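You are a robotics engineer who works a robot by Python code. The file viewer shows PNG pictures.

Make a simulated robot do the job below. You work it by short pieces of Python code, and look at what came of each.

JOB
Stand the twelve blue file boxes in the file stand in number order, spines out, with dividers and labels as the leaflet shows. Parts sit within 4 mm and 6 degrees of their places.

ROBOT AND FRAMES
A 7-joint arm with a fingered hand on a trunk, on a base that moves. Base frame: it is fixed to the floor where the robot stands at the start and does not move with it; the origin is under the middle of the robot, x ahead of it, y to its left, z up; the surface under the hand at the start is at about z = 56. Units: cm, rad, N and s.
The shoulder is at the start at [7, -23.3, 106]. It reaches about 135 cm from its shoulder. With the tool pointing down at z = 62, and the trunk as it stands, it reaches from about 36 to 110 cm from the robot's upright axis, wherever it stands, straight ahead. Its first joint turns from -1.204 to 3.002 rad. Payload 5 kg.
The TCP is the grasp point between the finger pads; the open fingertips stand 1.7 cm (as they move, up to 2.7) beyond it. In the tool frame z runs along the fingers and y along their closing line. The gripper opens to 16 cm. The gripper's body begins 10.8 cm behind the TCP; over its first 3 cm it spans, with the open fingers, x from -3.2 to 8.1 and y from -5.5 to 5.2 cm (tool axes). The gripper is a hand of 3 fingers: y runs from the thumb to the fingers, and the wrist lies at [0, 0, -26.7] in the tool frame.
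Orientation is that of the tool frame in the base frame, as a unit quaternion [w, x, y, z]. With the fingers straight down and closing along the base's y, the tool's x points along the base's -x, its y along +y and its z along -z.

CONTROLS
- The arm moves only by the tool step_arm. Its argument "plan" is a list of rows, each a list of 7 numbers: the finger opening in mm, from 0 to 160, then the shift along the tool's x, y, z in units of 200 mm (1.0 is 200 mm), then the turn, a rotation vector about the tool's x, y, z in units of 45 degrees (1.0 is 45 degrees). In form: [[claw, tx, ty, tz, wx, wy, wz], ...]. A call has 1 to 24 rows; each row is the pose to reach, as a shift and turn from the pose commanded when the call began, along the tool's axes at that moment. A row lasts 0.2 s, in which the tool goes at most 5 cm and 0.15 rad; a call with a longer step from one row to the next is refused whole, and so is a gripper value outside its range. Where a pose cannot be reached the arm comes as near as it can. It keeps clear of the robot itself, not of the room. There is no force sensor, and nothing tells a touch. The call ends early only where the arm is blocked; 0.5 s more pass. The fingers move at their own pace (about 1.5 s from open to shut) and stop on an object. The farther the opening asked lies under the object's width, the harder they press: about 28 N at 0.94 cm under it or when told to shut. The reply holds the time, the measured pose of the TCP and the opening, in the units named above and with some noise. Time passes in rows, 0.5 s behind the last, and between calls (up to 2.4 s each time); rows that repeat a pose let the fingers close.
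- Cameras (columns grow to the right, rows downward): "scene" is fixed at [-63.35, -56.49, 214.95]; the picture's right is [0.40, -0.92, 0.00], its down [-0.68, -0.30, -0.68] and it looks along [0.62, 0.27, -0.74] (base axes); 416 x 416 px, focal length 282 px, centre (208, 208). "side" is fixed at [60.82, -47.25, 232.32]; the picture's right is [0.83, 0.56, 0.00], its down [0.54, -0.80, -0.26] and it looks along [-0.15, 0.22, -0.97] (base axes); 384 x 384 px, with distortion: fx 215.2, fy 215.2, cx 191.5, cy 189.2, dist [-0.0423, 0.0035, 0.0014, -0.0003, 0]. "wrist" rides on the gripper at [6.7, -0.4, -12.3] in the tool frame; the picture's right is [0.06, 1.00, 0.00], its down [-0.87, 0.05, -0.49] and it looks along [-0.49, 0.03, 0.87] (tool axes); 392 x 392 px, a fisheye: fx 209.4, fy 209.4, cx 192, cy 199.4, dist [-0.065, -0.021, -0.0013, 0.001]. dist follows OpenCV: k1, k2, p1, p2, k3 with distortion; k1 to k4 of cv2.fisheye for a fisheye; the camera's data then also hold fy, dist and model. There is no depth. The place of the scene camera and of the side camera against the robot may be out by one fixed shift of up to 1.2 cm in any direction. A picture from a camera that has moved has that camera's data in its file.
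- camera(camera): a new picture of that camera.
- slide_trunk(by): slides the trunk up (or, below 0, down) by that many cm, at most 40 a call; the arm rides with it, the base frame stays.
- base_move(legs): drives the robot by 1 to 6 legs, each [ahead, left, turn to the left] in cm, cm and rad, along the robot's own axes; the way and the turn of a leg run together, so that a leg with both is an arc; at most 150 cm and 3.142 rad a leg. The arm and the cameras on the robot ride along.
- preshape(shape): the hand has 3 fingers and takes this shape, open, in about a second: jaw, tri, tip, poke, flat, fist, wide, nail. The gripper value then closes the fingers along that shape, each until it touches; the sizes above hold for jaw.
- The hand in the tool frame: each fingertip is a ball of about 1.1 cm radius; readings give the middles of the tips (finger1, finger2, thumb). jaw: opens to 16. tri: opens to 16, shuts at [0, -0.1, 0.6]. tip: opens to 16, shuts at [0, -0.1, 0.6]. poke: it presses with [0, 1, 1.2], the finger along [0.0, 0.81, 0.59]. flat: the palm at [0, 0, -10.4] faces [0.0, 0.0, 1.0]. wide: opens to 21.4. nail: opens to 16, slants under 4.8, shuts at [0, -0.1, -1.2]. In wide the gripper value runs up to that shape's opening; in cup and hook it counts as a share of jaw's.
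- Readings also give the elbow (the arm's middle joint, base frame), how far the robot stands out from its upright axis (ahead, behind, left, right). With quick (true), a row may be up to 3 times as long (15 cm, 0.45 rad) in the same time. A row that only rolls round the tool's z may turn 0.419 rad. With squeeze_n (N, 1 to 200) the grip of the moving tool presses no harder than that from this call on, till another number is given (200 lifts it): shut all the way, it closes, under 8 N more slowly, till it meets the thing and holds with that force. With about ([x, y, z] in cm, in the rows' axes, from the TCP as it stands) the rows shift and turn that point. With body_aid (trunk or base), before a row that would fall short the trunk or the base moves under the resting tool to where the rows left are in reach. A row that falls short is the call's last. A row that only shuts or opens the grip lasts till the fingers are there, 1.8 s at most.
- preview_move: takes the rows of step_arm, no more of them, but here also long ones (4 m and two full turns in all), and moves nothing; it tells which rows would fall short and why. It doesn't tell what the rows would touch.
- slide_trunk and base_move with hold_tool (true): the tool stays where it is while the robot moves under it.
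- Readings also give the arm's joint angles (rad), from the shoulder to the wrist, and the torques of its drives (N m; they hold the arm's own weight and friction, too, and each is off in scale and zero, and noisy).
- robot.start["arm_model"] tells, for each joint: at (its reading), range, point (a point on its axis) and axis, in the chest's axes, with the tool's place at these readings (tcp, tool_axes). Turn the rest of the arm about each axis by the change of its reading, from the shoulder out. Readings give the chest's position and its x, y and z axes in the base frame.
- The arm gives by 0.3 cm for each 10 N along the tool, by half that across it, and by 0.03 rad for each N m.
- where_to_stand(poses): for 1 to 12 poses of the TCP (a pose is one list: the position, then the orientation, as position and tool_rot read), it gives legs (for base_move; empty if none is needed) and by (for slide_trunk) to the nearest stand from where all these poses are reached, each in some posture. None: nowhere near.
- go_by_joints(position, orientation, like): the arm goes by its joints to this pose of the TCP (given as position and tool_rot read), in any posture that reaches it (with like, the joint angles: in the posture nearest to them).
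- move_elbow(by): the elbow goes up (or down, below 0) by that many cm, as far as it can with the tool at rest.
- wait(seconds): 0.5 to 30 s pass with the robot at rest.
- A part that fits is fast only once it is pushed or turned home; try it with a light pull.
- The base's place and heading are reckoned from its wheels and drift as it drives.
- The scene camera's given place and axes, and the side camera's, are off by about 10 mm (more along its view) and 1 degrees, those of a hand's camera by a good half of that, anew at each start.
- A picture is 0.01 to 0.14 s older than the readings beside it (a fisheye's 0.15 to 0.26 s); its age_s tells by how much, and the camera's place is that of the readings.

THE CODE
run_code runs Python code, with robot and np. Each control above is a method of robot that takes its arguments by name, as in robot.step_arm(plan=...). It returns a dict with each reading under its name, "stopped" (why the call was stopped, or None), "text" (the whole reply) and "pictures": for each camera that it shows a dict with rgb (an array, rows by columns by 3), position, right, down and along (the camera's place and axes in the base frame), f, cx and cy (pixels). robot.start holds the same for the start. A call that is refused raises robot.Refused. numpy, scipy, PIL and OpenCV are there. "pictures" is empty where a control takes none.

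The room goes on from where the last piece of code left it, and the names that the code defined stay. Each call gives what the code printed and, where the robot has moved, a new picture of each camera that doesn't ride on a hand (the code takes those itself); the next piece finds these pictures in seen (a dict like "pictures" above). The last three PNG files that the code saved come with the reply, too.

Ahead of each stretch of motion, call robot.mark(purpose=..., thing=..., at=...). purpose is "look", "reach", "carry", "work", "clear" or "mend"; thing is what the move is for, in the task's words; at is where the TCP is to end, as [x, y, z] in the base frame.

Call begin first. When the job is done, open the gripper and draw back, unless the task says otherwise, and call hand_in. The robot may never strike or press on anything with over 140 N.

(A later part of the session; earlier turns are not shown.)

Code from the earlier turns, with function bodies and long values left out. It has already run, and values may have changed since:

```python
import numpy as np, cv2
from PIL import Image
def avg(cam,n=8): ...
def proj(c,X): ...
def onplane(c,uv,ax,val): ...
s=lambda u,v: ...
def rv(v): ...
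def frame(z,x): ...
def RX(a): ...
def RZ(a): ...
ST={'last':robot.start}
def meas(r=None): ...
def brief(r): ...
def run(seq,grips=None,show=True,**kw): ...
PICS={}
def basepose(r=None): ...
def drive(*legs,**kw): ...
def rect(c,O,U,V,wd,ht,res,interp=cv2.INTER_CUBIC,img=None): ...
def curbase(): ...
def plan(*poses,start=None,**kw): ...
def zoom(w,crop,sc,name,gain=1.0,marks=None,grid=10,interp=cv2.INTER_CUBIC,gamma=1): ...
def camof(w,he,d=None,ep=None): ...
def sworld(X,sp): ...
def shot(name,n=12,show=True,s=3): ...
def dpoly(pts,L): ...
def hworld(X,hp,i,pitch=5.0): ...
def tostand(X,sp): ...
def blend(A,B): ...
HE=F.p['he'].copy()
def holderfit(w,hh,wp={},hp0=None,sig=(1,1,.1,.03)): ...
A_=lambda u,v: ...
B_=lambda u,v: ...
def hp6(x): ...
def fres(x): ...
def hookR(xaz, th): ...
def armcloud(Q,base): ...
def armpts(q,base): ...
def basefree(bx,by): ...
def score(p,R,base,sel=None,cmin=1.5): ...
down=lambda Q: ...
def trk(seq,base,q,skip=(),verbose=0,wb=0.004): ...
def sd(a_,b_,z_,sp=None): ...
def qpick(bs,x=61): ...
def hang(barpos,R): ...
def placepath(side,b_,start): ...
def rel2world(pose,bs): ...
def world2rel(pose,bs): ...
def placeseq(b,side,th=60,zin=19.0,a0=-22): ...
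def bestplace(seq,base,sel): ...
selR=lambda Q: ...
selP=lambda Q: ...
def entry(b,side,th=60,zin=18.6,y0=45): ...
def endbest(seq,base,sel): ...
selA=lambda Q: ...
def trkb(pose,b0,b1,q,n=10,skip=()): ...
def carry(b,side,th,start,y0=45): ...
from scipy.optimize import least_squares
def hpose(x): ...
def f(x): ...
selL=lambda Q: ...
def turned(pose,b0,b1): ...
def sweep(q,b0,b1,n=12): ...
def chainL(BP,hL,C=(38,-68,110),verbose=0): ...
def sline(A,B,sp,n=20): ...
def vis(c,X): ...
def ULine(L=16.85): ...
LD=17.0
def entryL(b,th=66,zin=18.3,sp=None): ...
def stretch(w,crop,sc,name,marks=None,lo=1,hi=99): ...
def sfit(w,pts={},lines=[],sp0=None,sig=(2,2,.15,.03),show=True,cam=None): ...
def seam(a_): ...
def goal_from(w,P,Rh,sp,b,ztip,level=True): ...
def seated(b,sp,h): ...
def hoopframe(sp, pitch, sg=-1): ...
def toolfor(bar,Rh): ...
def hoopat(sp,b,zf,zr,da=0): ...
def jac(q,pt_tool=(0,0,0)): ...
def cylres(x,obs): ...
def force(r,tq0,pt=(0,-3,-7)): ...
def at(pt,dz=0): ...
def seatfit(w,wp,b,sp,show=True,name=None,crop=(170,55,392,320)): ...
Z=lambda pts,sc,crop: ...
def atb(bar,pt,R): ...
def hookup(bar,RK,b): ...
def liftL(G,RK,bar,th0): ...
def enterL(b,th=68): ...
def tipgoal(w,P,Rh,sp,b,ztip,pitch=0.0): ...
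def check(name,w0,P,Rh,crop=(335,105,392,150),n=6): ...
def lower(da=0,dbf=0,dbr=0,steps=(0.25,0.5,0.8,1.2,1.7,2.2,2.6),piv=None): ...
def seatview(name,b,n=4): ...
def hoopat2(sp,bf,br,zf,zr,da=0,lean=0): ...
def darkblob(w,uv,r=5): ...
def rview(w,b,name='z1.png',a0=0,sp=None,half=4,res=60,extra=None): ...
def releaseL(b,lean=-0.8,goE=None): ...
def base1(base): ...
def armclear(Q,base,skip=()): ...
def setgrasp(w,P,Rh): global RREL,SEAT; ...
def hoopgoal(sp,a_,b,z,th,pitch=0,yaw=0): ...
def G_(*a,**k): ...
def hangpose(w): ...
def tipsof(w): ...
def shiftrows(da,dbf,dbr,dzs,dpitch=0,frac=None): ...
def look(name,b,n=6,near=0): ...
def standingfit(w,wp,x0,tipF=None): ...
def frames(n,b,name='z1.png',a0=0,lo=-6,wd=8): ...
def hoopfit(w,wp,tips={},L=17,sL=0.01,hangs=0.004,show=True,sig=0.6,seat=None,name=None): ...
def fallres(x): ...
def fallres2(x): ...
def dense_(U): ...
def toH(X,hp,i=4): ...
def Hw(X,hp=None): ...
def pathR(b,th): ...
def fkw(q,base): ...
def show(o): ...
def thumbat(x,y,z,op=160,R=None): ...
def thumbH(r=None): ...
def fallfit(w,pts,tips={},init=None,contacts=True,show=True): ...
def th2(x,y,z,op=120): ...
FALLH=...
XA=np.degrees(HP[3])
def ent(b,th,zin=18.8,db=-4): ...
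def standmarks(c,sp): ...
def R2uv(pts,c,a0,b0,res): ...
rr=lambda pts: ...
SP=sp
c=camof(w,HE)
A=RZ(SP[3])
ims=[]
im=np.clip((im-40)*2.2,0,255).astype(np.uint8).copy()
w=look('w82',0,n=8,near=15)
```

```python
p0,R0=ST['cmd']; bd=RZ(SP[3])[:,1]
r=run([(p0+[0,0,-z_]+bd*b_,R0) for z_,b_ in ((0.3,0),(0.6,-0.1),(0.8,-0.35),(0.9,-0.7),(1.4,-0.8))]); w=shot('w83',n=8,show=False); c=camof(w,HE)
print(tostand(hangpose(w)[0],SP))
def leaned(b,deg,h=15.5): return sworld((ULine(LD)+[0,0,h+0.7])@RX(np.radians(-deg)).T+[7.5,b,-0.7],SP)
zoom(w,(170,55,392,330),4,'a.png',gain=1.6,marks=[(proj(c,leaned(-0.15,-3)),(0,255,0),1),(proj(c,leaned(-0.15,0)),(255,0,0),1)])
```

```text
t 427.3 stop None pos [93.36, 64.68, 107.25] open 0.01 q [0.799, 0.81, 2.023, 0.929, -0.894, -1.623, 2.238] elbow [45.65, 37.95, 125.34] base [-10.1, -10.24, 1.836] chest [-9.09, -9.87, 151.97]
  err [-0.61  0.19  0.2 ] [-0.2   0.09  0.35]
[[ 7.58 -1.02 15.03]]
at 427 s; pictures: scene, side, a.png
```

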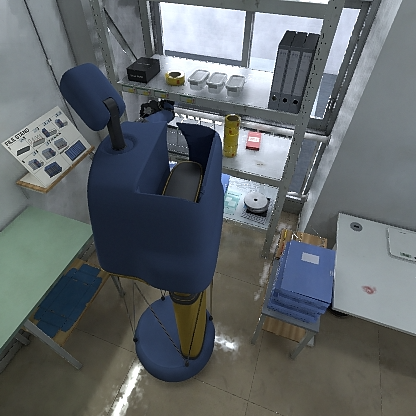

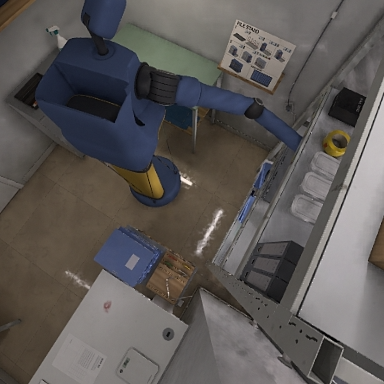

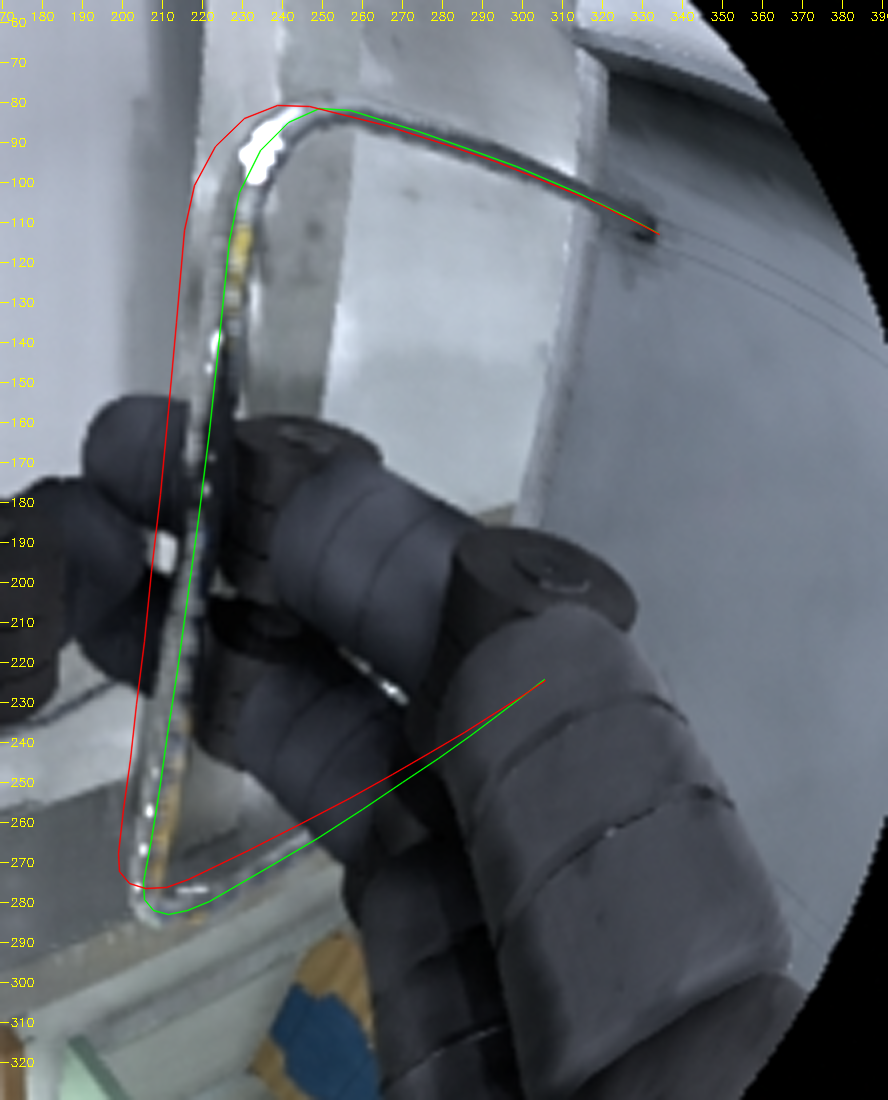

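```python
def releaseR(b,E,lean=-0.9,check=None):
    p0,R0=ST['cmd']; off=meas()[0]-p0; barL=sworld([7.5,b+lean,15.45],SP)-off
    robot.mark(purpose='clear',thing='divider',at=[float(x) for x in E[0]])
    o1=atb(barL,(0.3,-1.9),R0); o2=atb(barL,(0,0.8),R0); o3=atb(barL,(0,4.0),R0)
    th=np.degrees(np.arccos(-R0[2,2])); x3=tostand(o3[0],SP)[0]
    m1=(sworld([1,x3[1]-2,x3[2]-0.3],SP),hookR(4.1-12,th+2)); m2=(sworld([-10,x3[1]-3.5,x3[2]-0.3],SP),hookR(4.1-30,th+2))
    seq=[(p0,R0),o1]+plan(o2,o3,start=o1,v=2.4,ease=(True,False))+plan(m1,m2,E,start=o3,v=4,ease=(False,True))
    o=trk(seq,curbase(),ST['last']['joint angles'],verbose=3); print(show(o))
    if check: print('sweep',sweep(o['q'],curbase(),check))
    return seq,o
Bc=curbase(); BK=(Bc[0],Bc[1],0.70,Bc[3])
E=(sd(-27,-13,20,SP),hookR(-42,55))
seq,o=releaseR(0,E,check=BK); print(turned(E,Bc,BK)[0])
```

```text
0 [ 94.  64. 107.] [ 0.73  0.84  2.01  0.84 -0.83 -1.55  2.21] m 0.46 E [ 47.  35. 125.] 7.5 beam
3 [ 94.  61. 108.] [ 0.78  0.84  2.07  0.92 -0.86 -1.66  2.19] m 0.35 E [ 47.  36. 126.] 6.7 beam
6 [ 87.  57. 109.] [ 1.    0.68  2.13  1.37 -0.95 -1.74  2.19] m 0.27 E [ 37.  45. 128.] 5.3 beam
9 [ 77.  54. 109.] [ 1.09  0.38  2.12  1.8  -0.94 -1.53  2.28] m 0.45 E [ 22.  51. 127.] 10.0 beam
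12 [ 66.  51. 110.] [ 0.96  0.06  1.96  2.11 -0.71 -1.38  2.45] m 0.41 E [  5.  48. 119.] 13.3 leaf
15 [ 60.  48. 112.] [ 0.59 -0.13  1.59  2.28 -0.32 -1.38  2.64] m 0.24 E [ -2.  32. 106.] 12.4 green
{'ok': True, 'q': array([ 0.59, -0.13,  1.59,  2.28, -0.32, -1.38,  2.64]), 'm': 0.24, 'cl': (5.1, 'beam', 7)}
sweep (10.4, 'beam')
[ 72.31 -49.02 112.01]
at 427 s; pictures: none, as the robot has not moved
```

```python
r=run(seq[:5],[32]*5,show=False)
w=shot('w84',n=4,show=False)
r=run(seq[5:],32); w2=shot('w85',n=8,show=False)
ims=[zoom(x,(0,0,392,392),2,None,gain=1.5,grid=0,marks=[(vis(camof(x,HE),leaned(-0.15,-3)),(0,255,0))]) for x in (w,w2)]
Image.fromarray(np.hstack(ims)).save('a.png')
robot.mark(purpose='reach',thing='divider',at=[float(x) for x in Hw([9.9,-6.8,0.3])])
drive([0,0,0.70-basepose()[2]])
```

```text
t 433.0 stop None pos [59.5, 48.08, 111.9] open 3.21 q [0.658, -0.152, 1.635, 2.307, -0.318, -1.388, 2.569] elbow [-2.93, 34.06, 107.48] base [-10.11, -10.25, 1.836] chest [-9.61, -9.93, 151.82]
  err [-0.29 -0.09 -0.11] [-0.01 -0.16  0.2 ]
t 436.2 stop None pos [71.87, -49.37, 111.98] open 3.21 q [0.658, -0.152, 1.635, 2.309, -0.319, -1.389, 2.569] elbow [33.42, 1.52, 107.45] base [-10.21, -10.54, 0.693] chest [-9.38, -10.71, 151.89]
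  meas-cmd [-0.07  0.53 -0.03] [-0.03  0.08  0.14]
at 436 s; pictures: scene, side, a.png
```

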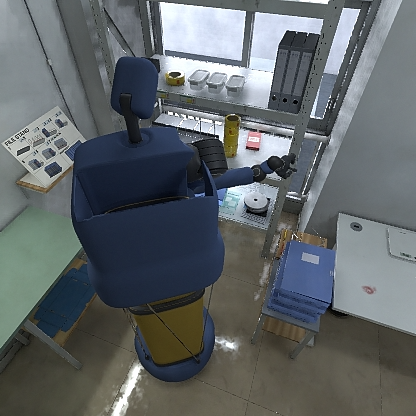

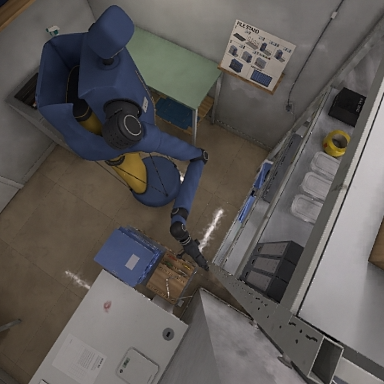

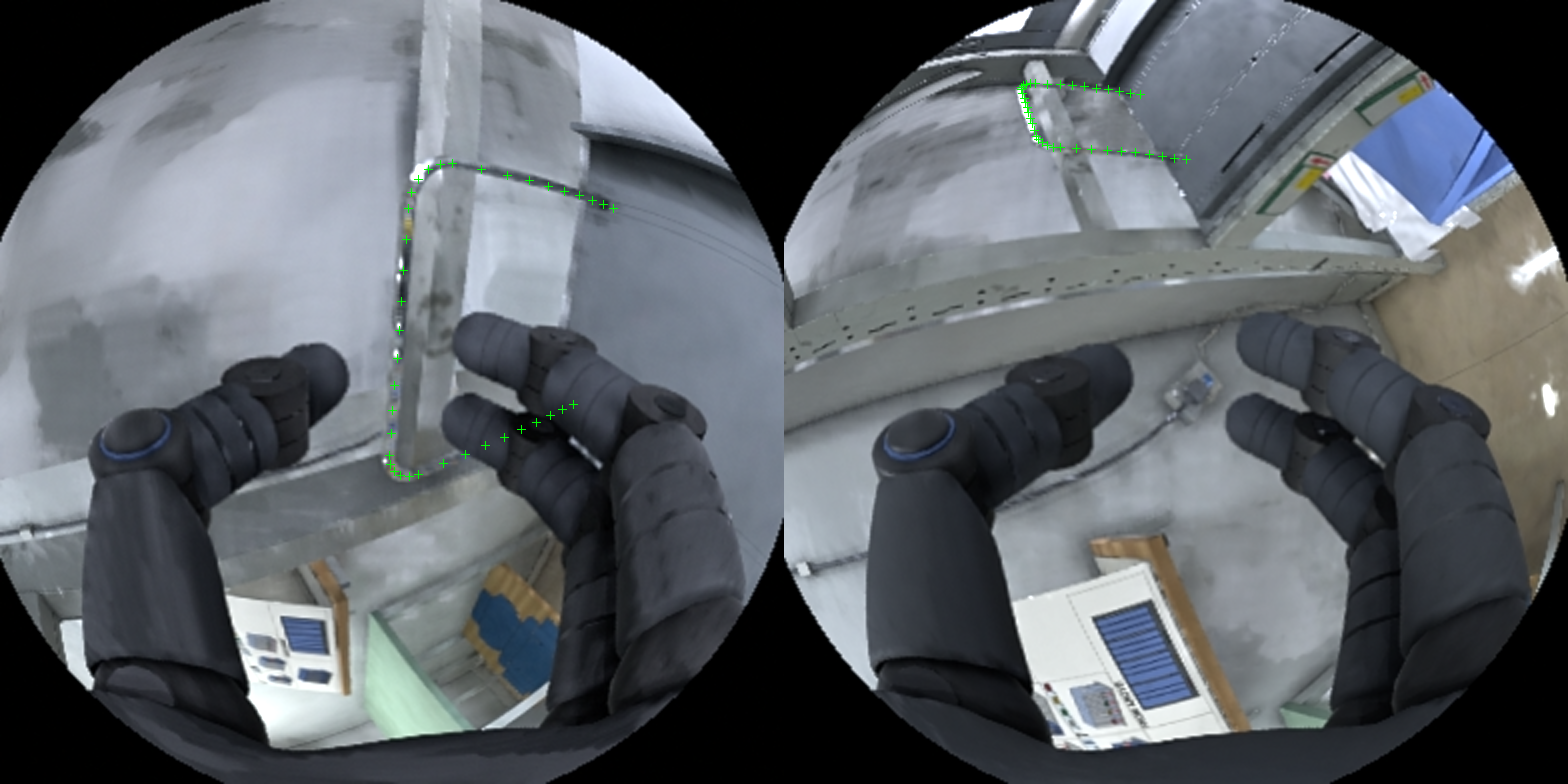

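```python
ST['cmd']=meas(); Bc=curbase(); XB=XA+41
bm=FALLH[0].copy(); print(bm)
hov=(Hw([bm[0]-1,bm[1],15]),hookR(XB,4)); low=(Hw([bm[0],bm[1],0.3]),hookR(XB,0))
S=plan((np.array([66,-66,99]),hookR(XA+5,38)),(np.array([64,-76,85]),hookR(XB-10,16)),hov)
o=trk(S+plan(low,start=hov),Bc,ST['last']['joint angles'],skip=('trolley',),verbose=3); print(len(S),show(o))
assert o['ok'] and o['cl'][0]>1.5 and o['m']>0.08
r=run(S,32); r=robot.preshape(shape='nail'); ST['last']=r; ST['grip']=160; brief(r); w=shot('w86',n=10)
```

```text
[ 9.96 -6.75  0.42]
0 [ 71. -51. 111.] [ 0.8  -0.08  1.78  2.26 -0.38 -1.45  2.41] m 0.25 E [ 40.   2. 112.] 18.2 postR
3 [ 67. -62. 103.] [ 0.86  0.24  2.02  2.05 -0.43 -1.79  1.98] m 0.22 E [ 51. -11. 116.] 22.8 postR
6 [ 65. -71.  94.] [ 0.58  0.38  2.01  1.73 -0.48 -1.92  1.88] m 0.09 E [ 45. -25. 109.] 18.2 stack
9 [ 64. -76.  84.] [ 0.27  0.41  1.85  1.42 -0.52 -1.83  1.87] m 0.18 E [ 36. -35. 104.] 13.3 stack
12 [ 65. -79.  75.] [ 0.07  0.43  1.63  1.19 -0.49 -1.63  1.91] m 0.38 E [ 29. -42. 103.] 10.3 stack
15 [ 65. -79.  64.] [-0.01  0.47  1.49  0.93 -0.39 -1.39  1.93] m 0.62 E [ 28. -46. 104.] 3.2 desk
17 [ 65. -80.  60.] [-0.03  0.51  1.42  0.79 -0.35 -1.27  1.93] m 0.73 E [ 29. -48. 105.] 2.1 desk
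13 {'ok': True, 'q': array([-0.03,  0.51,  1.42,  0.79, -0.35, -1.27,  1.93]), 'm': 0.09, 'cl': (2.1, 'desk', 17)}
t 439.7 stop None pos [64.6, -78.72, 74.73] open 3.21 q [0.082, 0.4, 1.642, 1.248, -0.463, -1.653, 1.862] elbow [29.46, -40.67, 101.69] base [-10.21, -10.54, 0.693] chest [-9.35, -11.07, 151.84]
  err [-0.16 -0.07 -0.08] [ 0.03 -0.12  0.28]
t 440.6 stop None pos [64.65, -78.7, 74.77] open 15.77 q [0.082, 0.4, 1.641, 1.246, -0.461, -1.655, 1.862] elbow [29.34, -40.89, 101.71] base [-10.21, -10.54, 0.693] chest [-9.34, -11.1, 151.84]
at 441 s; pictures: scene, side, w86.png
```

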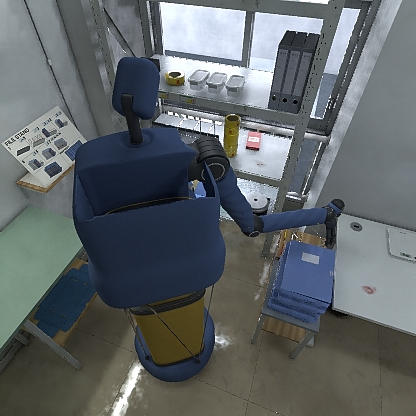

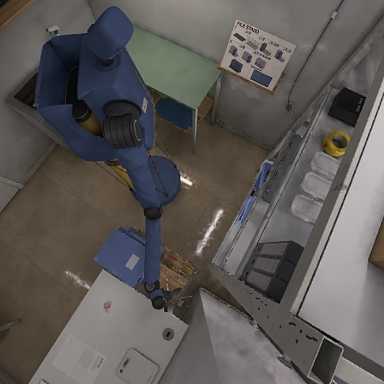

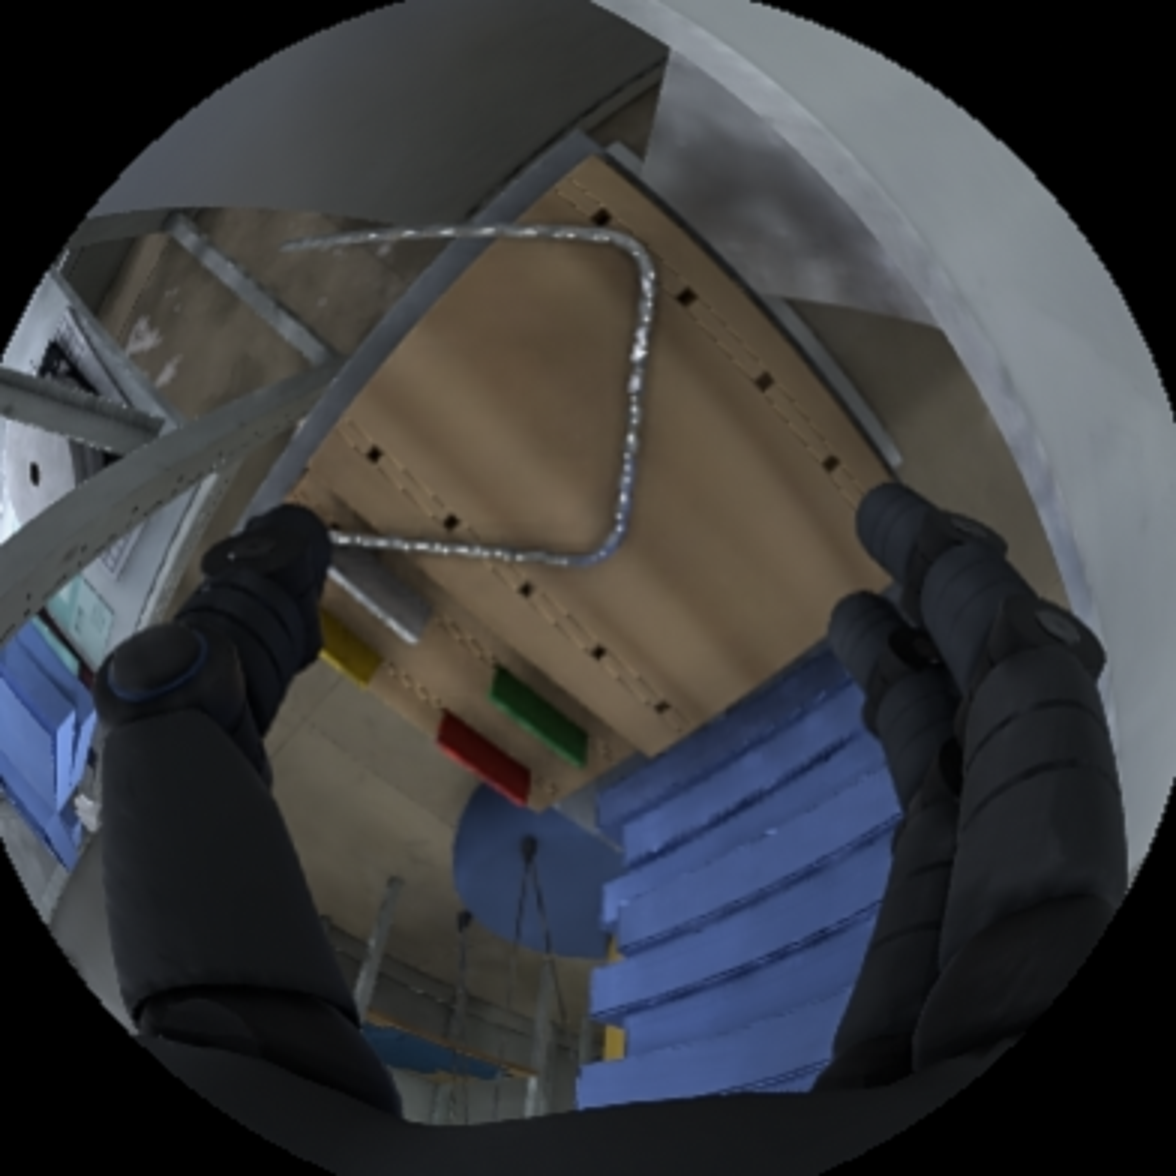

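```python
w=PICS['w86']
hh={k:darkblob(w,s(*uv),4) for k,uv in {('B',4):(601,216),('B',3):(686,296),('B',2):(764,381),('B',1):(831,463),('F',4):(374,453),('F',3):(451,521),('F',2):(526,589),('F',1):(598,653),('F',0):(662,707)}.items()}
HP,_=holderfit(w,hh,sig=(1,1,.3,.03)); XA=np.degrees(HP[3])
FALLH=fallfit(w,Z([(330,240),(400,235),(480,231),(560,232),(610,237),(638,252),(648,290),(640,350),(632,430),(625,500),(615,540),(585,560),(540,557),(470,551),(400,545),(340,538)],3,(0,0)),{-1:s(285,247)})
c=camof(w,HE); print('desk edge',toH(onplane(c,Z([(660,25),(860,190),(1000,390),(1085,600)],3,(0,0)),2,74),HP).round(1))
```

```text
hp [ 50.81 -70.98  59.82  -1.49] [0.05 0.06 0.09 0.  ] lean [0. 0. 0. 0. 0.] res [-0.2 -0.6  0.1  0.2 -0.1  0.2 -0.2  0.3 -0.  -0.   0.1 -0.1  0.6  0.3 -0.1 -0.1 -0.1 -0.1]
rms 0.32 tilt 1 phi 40 com [ 6.2 -2.5  0.3]
[[ -6.7   1.1   0.3]
 [  3.  -10.4   0.5]
 [  5.8 -10.6   0.5]
 [ 14.2  -3.5   0.3]
 [ 14.5  -0.7   0.3]
 [  4.8  10.8   0.1]]
desk edge [[ 18.8   1.4  14.2]
 [ 18.9  -4.2  14.2]
 [ 19.   -9.9  14.2]
 [ 19.  -17.7  14.2]]
at 441 s; pictures: a.png
```

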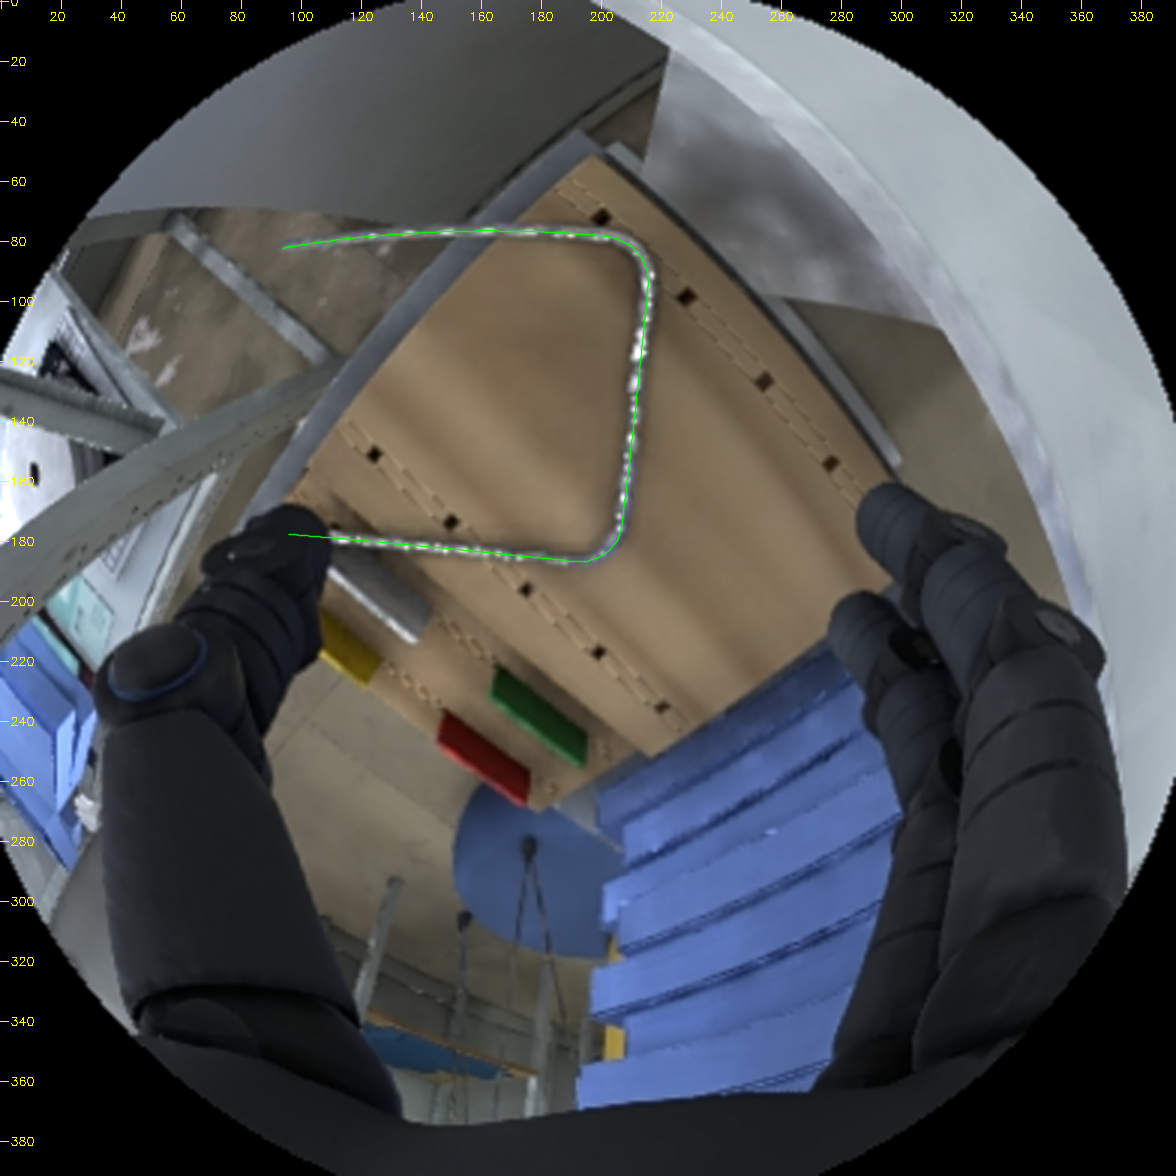

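```python
XB=XA+40; RN=hookR(XB,0); bm=FALLH[0].copy()
S=plan((Hw([bm[0]-.2,bm[1],5]),RN),(Hw([bm[0],bm[1],1.0]),RN),v=2.2)
gr=list(np.interp(np.arange(len(S)),[0,len(S)-3],[130,18])); print(len(S),gr)
r=run(S+[S[-1]],gr+[18]); w=shot('w87',n=8,show=False); c=camof(w,HE); print(thumbH(),r['fingertips'],r['joint torques']); tq0=np.array(r['joint torques'])
zoom(w,(60,40,340,320),4,'a.png',gain=1.4,grid=20,marks=[(proj(c,hworld(dense_(ULine(LD)@FALLH[1].T+FALLH[0]),HP,4)),(0,255,0),1),(proj(c,np.vstack([hworld([x,0,0],HP,i) for x in (0,15) for i in range(5)])),(255,255,0)),(proj(c,w['tp'][0]*[1,1,0]+[0,0,HP[2]+.3]),(255,0,0))])
```

```text
8 [np.float64(130.0), np.float64(107.6), np.float64(85.2), np.float64(62.80000000000001), np.float64(40.400000000000006), np.float64(18.0), np.float64(18.0), np.float64(18.0)]
t 443.6 stop None pos [64.78, -79.94, 60.73] open 1.84 q [-0.035, 0.475, 1.45, 0.873, -0.37, -1.318, 1.95] elbow [27.69, -46.86, 103.4] base [-10.21, -10.54, 0.693] chest [-9.34, -11.01, 151.87]
  err [ 0.28  0.   -0.09] [ 0.11 -0.04  0.23]
[[12.32 -7.27  2.16]
 [10.18 -9.2   2.17]
 [ 8.71 -5.28  2.24]] [[1.43, 1.85, -1.25], [-1.45, 1.95, -1.26], [-0.04, -2.0, -1.32]] [-0.15, 43.82, 0.68, 16.59, 0.06, -0.05, 0.08]
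at 444 s; pictures: scene, side, a.png
```

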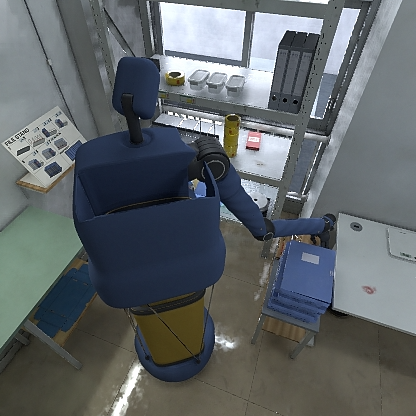

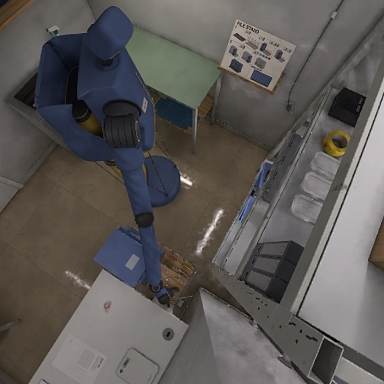

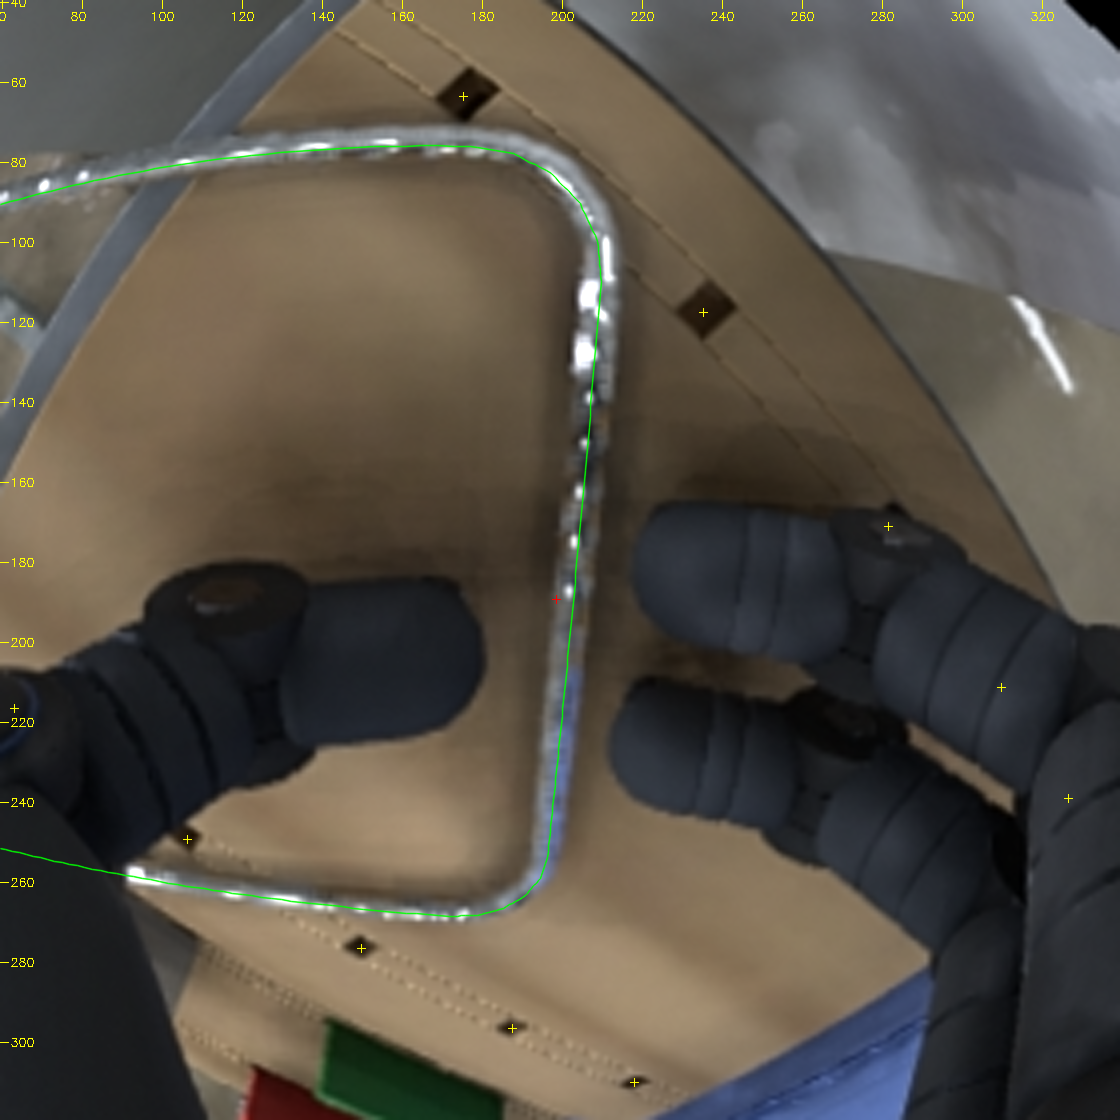

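```python
p0,R0=ST['cmd']
r=run([(p0+R0@[0,0.1,0.35],R0),(p0+R0@[0,0.2,0.7],R0),(p0+R0@[0,0.2,0.9],R0)],18); print(thumbH(),r['fingertips'],force(r,tq0,(0,0,0)),toH(meas()[0],HP))
```

```text
t 444.5 stop None pos [64.73, -80.05, 59.86] open 1.81 q [-0.037, 0.48, 1.447, 0.846, -0.361, -1.297, 1.944] elbow [27.9, -47.37, 103.81] base [-10.21, -10.54, 0.693] chest [-9.35, -11.02, 151.87]
  err [ 0.38  0.03 -0.06] [ 0.11 -0.04  0.23]
[[12.47 -7.26  1.18]
 [10.2  -9.32  1.1 ]
 [ 8.81 -5.33  1.37]] [[1.51, 1.83, -1.14], [-1.55, 1.94, -1.06], [-0.04, -2.0, -1.32]] (array([ 0.4, -0. ,  0.2]), array([ 0.2,  0.5, -0.5,  0.2,  0.2,  0.1,  0.1])) [[10.13 -6.83  0.04]]
at 445 s; pictures: scene, side
```

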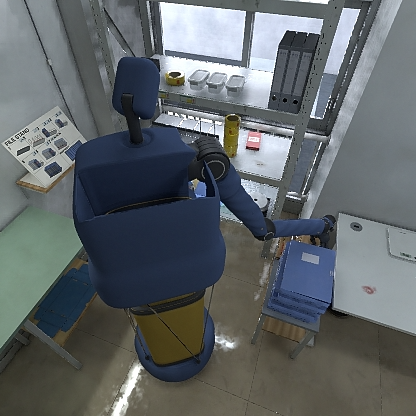

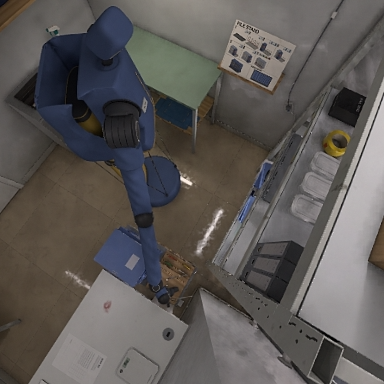

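```python
p0,R0=ST['cmd']
r=run([(p0+R0@[0,0,0.25],R0)],18); print(thumbH(),r['fingertips'],force(r,tq0,(0,0,0)),toH(meas()[0],HP))
```

```text
t 445.0 stop None pos [64.73, -80.08, 59.62] open 1.81 q [-0.037, 0.483, 1.443, 0.838, -0.358, -1.29, 1.943] elbow [27.99, -47.39, 103.83] base [-10.21, -10.54, 0.693] chest [-9.35, -11.02, 151.87]
  err [ 0.38  0.   -0.05] [ 0.11 -0.04  0.23]
[[12.5  -7.26  0.94]
 [10.23 -9.32  0.86]
 [ 8.84 -5.34  1.13]] [[1.51, 1.83, -1.14], [-1.55, 1.94, -1.06], [-0.04, -2.0, -1.32]] (array([0.4, 0.5, 0.6]), array([ 0.6,  0.3, -0.3,  0.4,  0. ,  0. ,  0. ])) [[10.16 -6.84 -0.2 ]]
at 445 s; pictures: scene, side
```

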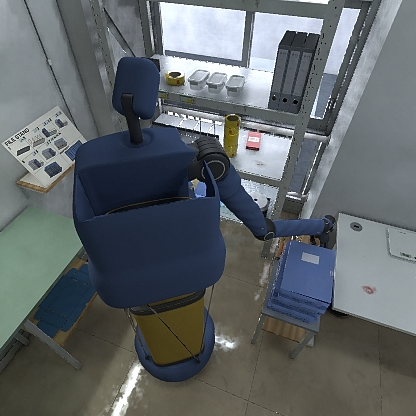

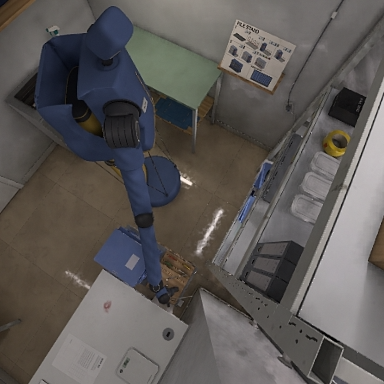

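```python
p0,R0=ST['cmd']
r=run([(p0+R0@[0,0,0.3],R0)],18); print(thumbH(),r['fingertips'],force(r,tq0,(0,0,0)),toH(meas()[0],HP))
w=shot('w88',n=6,show=False); c=camof(w,HE)
zoom(w,(60,40,340,320),4,'a.png',gain=1.6,grid=20,marks=[(proj(c,hworld(dense_(ULine(LD)@FALLH[1].T+FALLH[0]),HP,4)),(0,255,0),1),(proj(c,np.vstack([hworld([x,0,0],HP,i) for x in (0,15) for i in range(5)])),(255,255,0))])
```

```text
t 445.5 stop None pos [64.7, -80.11, 59.53] open 1.84 q [-0.038, 0.485, 1.44, 0.831, -0.354, -1.283, 1.941] elbow [28.09, -47.44, 104.06] base [-10.21, -10.54, 0.693] chest [-9.38, -11.02, 151.94]
  err [ 0.35 -0.03  0.16] [-0.04 -0.11  0.23]
[[12.57 -7.29  0.89]
 [10.23 -9.32  0.92]
 [ 8.87 -5.37  1.04]] [[1.55, 1.86, -1.17], [-1.55, 1.9, -1.21], [-0.04, -2.0, -1.32]] (array([ 1.6, -2.7, -7.6]), array([-1.1, -2.6, -0.8, -3. ,  0.1,  0.4, -0. ])) [[10.19 -6.87 -0.29]]
at 446 s; pictures: scene, side, a.png
```

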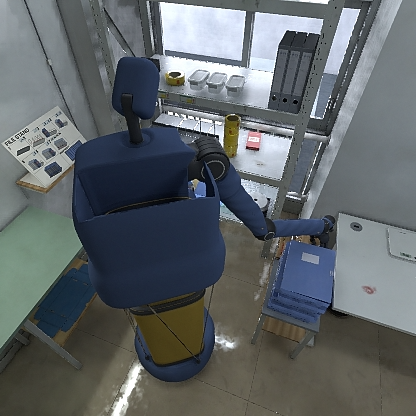

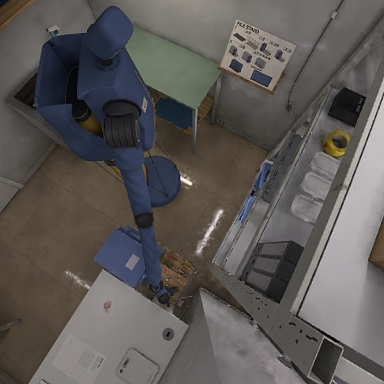

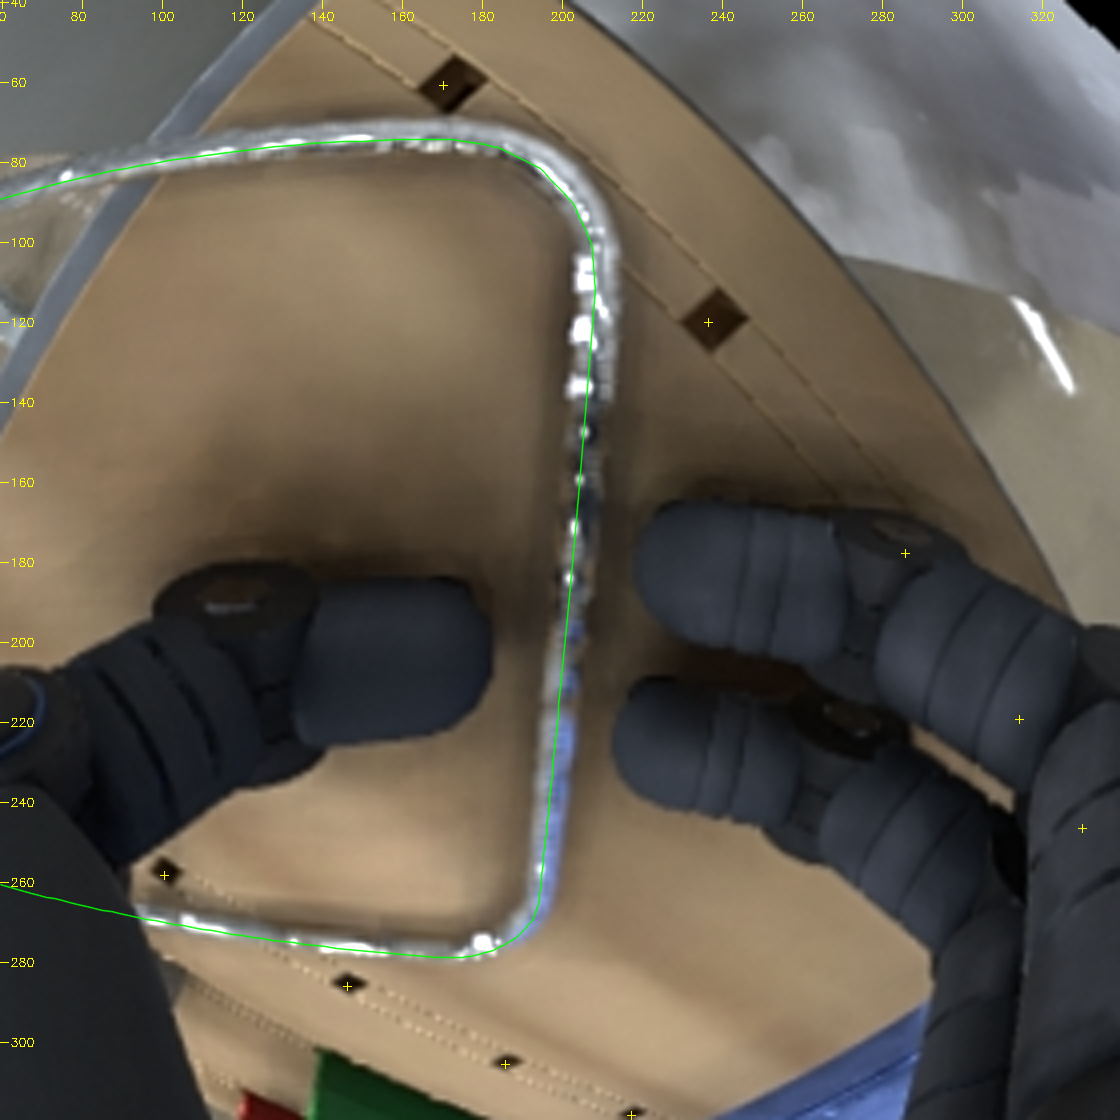

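```python
p0,R0=ST['cmd']; p0=p0+[0,0,0.08]
r=run([(p0,R0),(p0,R0)],[0,0],squeeze_n=5); print(r['fingertips'])
robot.mark(purpose='carry',thing='divider',at=[float(x) for x in sd(7.5,-16,15.5,SP)])
ld=hworld(-FALLH[1][:,2],HP,4)[0]-Hw([0,0,0]); ld[2]=0; print(ld)
r=run([(p0+[0,0,z_]+ld*(17-np.sqrt(17**2-z_**2))*.5,R0) for z_ in (0.6,1.4,2.2,3.0)],0); print(r['fingertips'])
w=shot('w89',n=6,show=False); zoom(w,(0,0,392,392),3,'a.png',gain=1.6,grid=20)
```

```text
t 446.4 stop None pos [64.71, -80.36, 59.45] open 0.24 q [-0.038, 0.487, 1.442, 0.827, -0.354, -1.283, 1.939] elbow [28.21, -48.05, 104.18] base [-10.21, -10.54, 0.693] chest [-9.37, -11.03, 151.93]
  err [ 0.36 -0.28  0.  ] [ 0.06 -0.15  0.23]
[[1.5, 0.91, -1.17], [-1.5, 1.04, -1.16], [-0.02, -1.28, -1.3]]
[0.71 0.7  0.  ]
t 447.7 stop None pos [64.83, -79.99, 62.38] open 0.0 q [-0.035, 0.464, 1.464, 0.92, -0.407, -1.356, 1.977] elbow [27.55, -46.44, 103.15] base [-10.21, -10.54, 0.693] chest [-9.28, -11.15, 151.91]
  err [ 0.38 -0.   -0.07] [ 0.11 -0.04  0.23]
[[1.57, 0.92, -1.15], [-1.48, 0.71, -1.19], [0.04, -1.25, -1.36]]
at 448 s; pictures: scene, side, a.png
```

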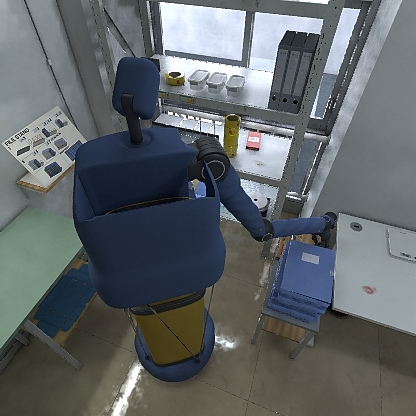

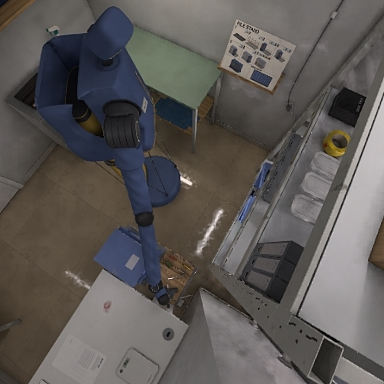

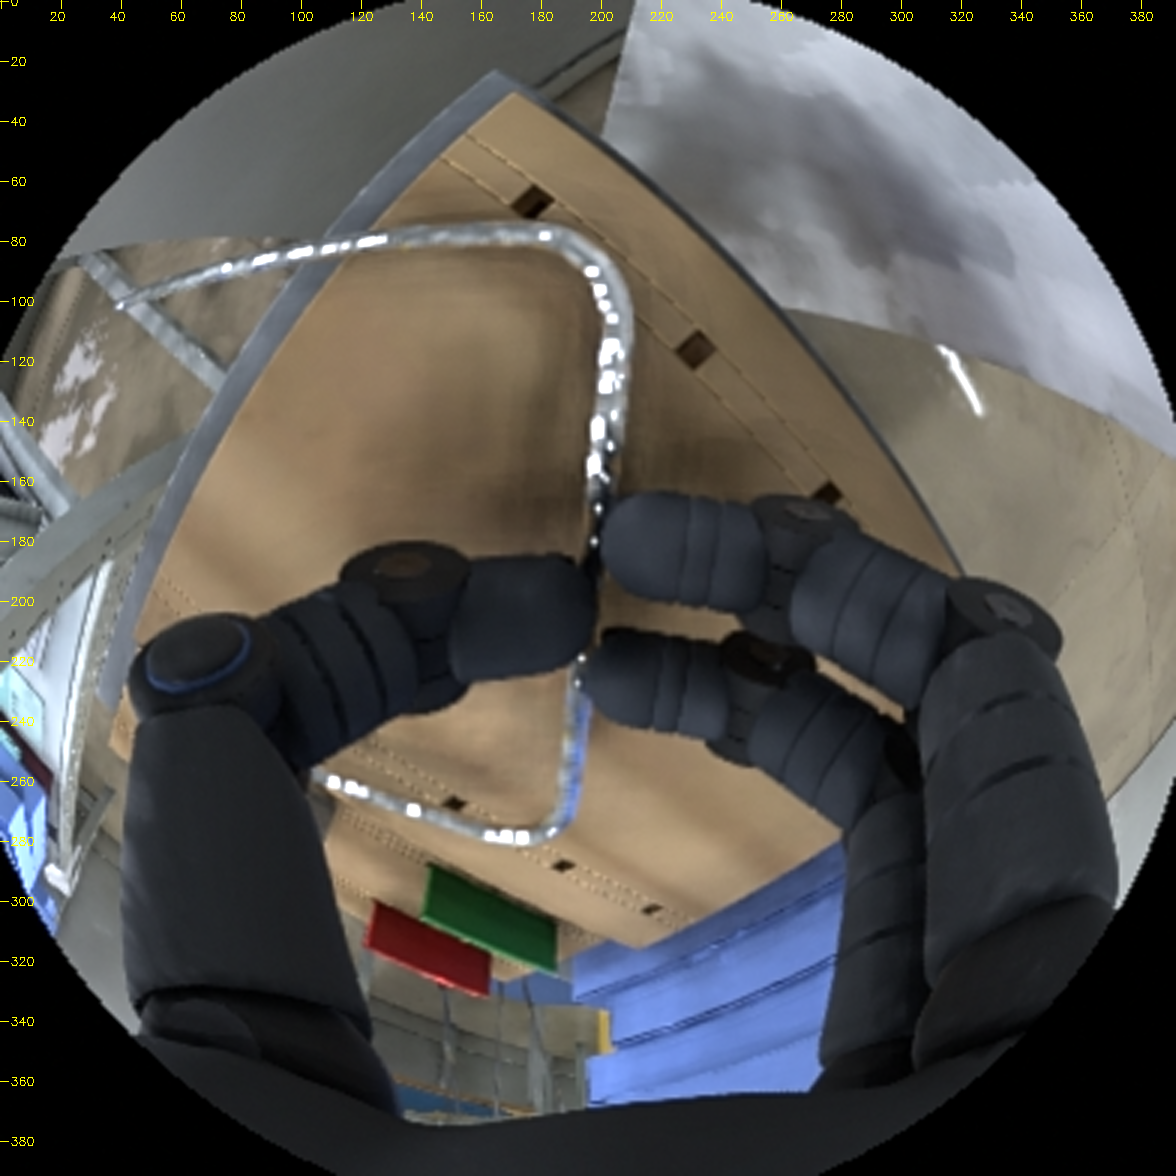

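```python
p0,R0=ST['cmd']
S=[]
for z_ in np.arange(1,19.1,1.0):
    S.append((p0+[0,0,z_]+ld*min(z_,14)*0.3,hookR(XB,np.interp(z_,[0,6,19],[0,0,20]))))
o=trk(S,curbase(),ST['last']['joint angles'],skip=('trolley',)); print(show(o))
r=run(S,0); print(r['fingertips'])
w=shot('w90',n=6,show=False); zoom(w,(0,0,392,392),3,'a.png',gain=1.6,grid=20)
```

```text
{'ok': True, 'q': array([ 0.3 ,  0.48,  1.9 ,  1.26, -0.54, -1.79,  1.73]), 'm': 0.22, 'cl': (2.4, 'desk', 0)}
t 452.4 stop None pos [67.69, -76.98, 81.4] open 0.0 q [0.312, 0.469, 1.925, 1.299, -0.588, -1.808, 1.751] elbow [38.95, -37.29, 105.2] base [-10.21, -10.54, 0.693] chest [-9.07, -10.88, 151.89]
  err [ 0.25  0.06 -0.05] [-0.25  0.02 -0.15]
[[1.46, 0.52, -1.26], [-1.48, 0.71, -1.19], [-0.05, -0.96, -1.43]]
at 452 s; pictures: scene, side, a.png
```

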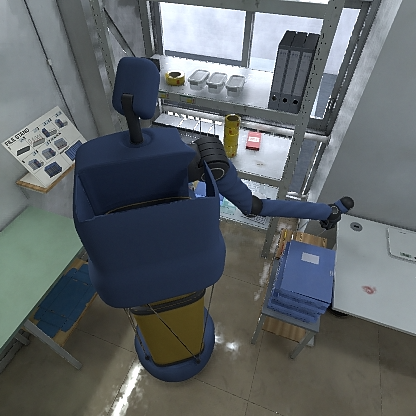

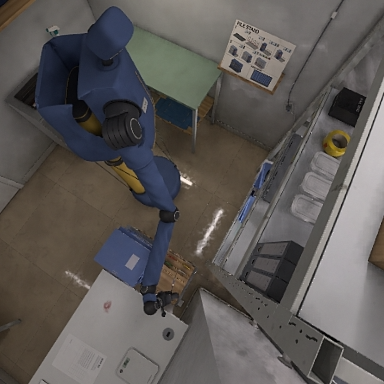

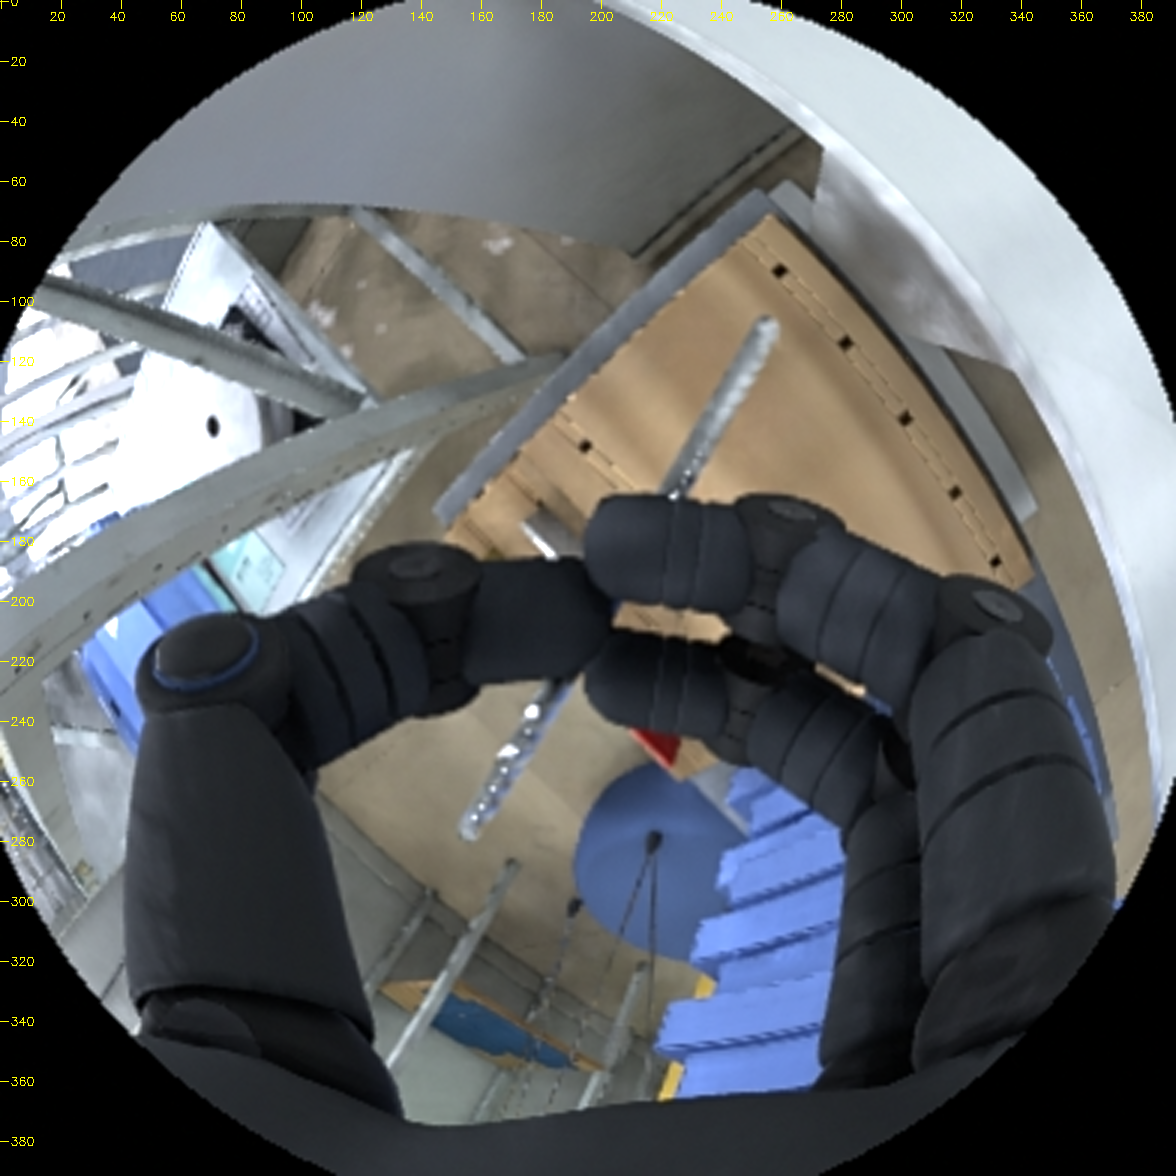

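```python
w=PICS['w90']; c=camof(w,HE); p,R=w['tp']
pts=Z([(755,345),(735,385),(712,425),(690,465),(676,492),(556,685),(533,715),(510,755),(487,797)],3,(0,0)); e1=s(766,322); e0=s(467,832)
def f(x):
    Rh=frame([0,0,1],R[:,0])@rv(x[3:6]); U=dense_(ULine(LD))@Rh.T+p+R@x[:3]; Up=proj(c,U); d=(np.array(e1)-e0); d/=np.linalg.norm(d); t=Up@d
    return np.r_[dpoly(pts,Up[len(Up)//2-50:len(Up)//2+50])/.8,(Up[t.argmax()]-e1)/1.5,(Up[t.argmin()]-e0)/1.5,x[:3]/[3,2,1],Rh[2,1]/.1,Rh[2,0]/.3]
o=least_squares(f,[0,0,0,0,0,-.4]); Rh=frame([0,0,1],R[:,0])@rv(o.x[3:6]); Pb=p+R@o.x[:3]
print(o.x[:3],np.degrees(o.x[3:]),o.fun.round(1)); print('bar dir in tool',R.T@Rh[:,0],'legs in tool',-R.T@Rh[:,2]); U=ULine(LD)@Rh.T+Pb; print(toH(U[[0,9,14,23,28,-1]],HP).round(1))
zoom(w,(130,80,300,300),5,'a.png',gain=1.6,marks=[(proj(c,U),(0,255,0),1)])
sd_=avg('side',10); sc_=avg('scene',10)
u=proj(sd_,Pb)[0].astype(int); i1=zoom(sd_,(u[0]-35,u[1]-35,u[0]+35,u[1]+35),9,None,gain=1.5,marks=[(proj(sd_,U),(0,255,0))])
u=proj(sc_,Pb)[0].astype(int); i2=zoom(sc_,(u[0]-35,u[1]-35,u[0]+35,u[1]+35),9,None,gain=1.3)
Image.fromarray(np.hstack([i1,i2])).save('b.png')
```

```text
[-0.41 -0.03 -0.77] [  7.32  17.23 -22.39] [-1.  -0.1  0.1  0.7  1.4  0.3 -1.3 -0.7  0.4  0.4  0.2 -0.7 -0.6 -0.1 -0.  -0.8  0.6 -1. ]
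bar dir in tool [0.88 0.44 0.18] legs in tool [-0.27  0.15  0.95]
[[-5.  -6.8  8.5]
 [-0.3 -6.3 22.7]
 [ 2.2 -5.7 24. ]
 [12.1 -2.5 20.5]
 [13.3 -1.9 18. ]
 [ 8.5 -2.4  3.8]]
at 452 s; pictures: a.png, b.png
```

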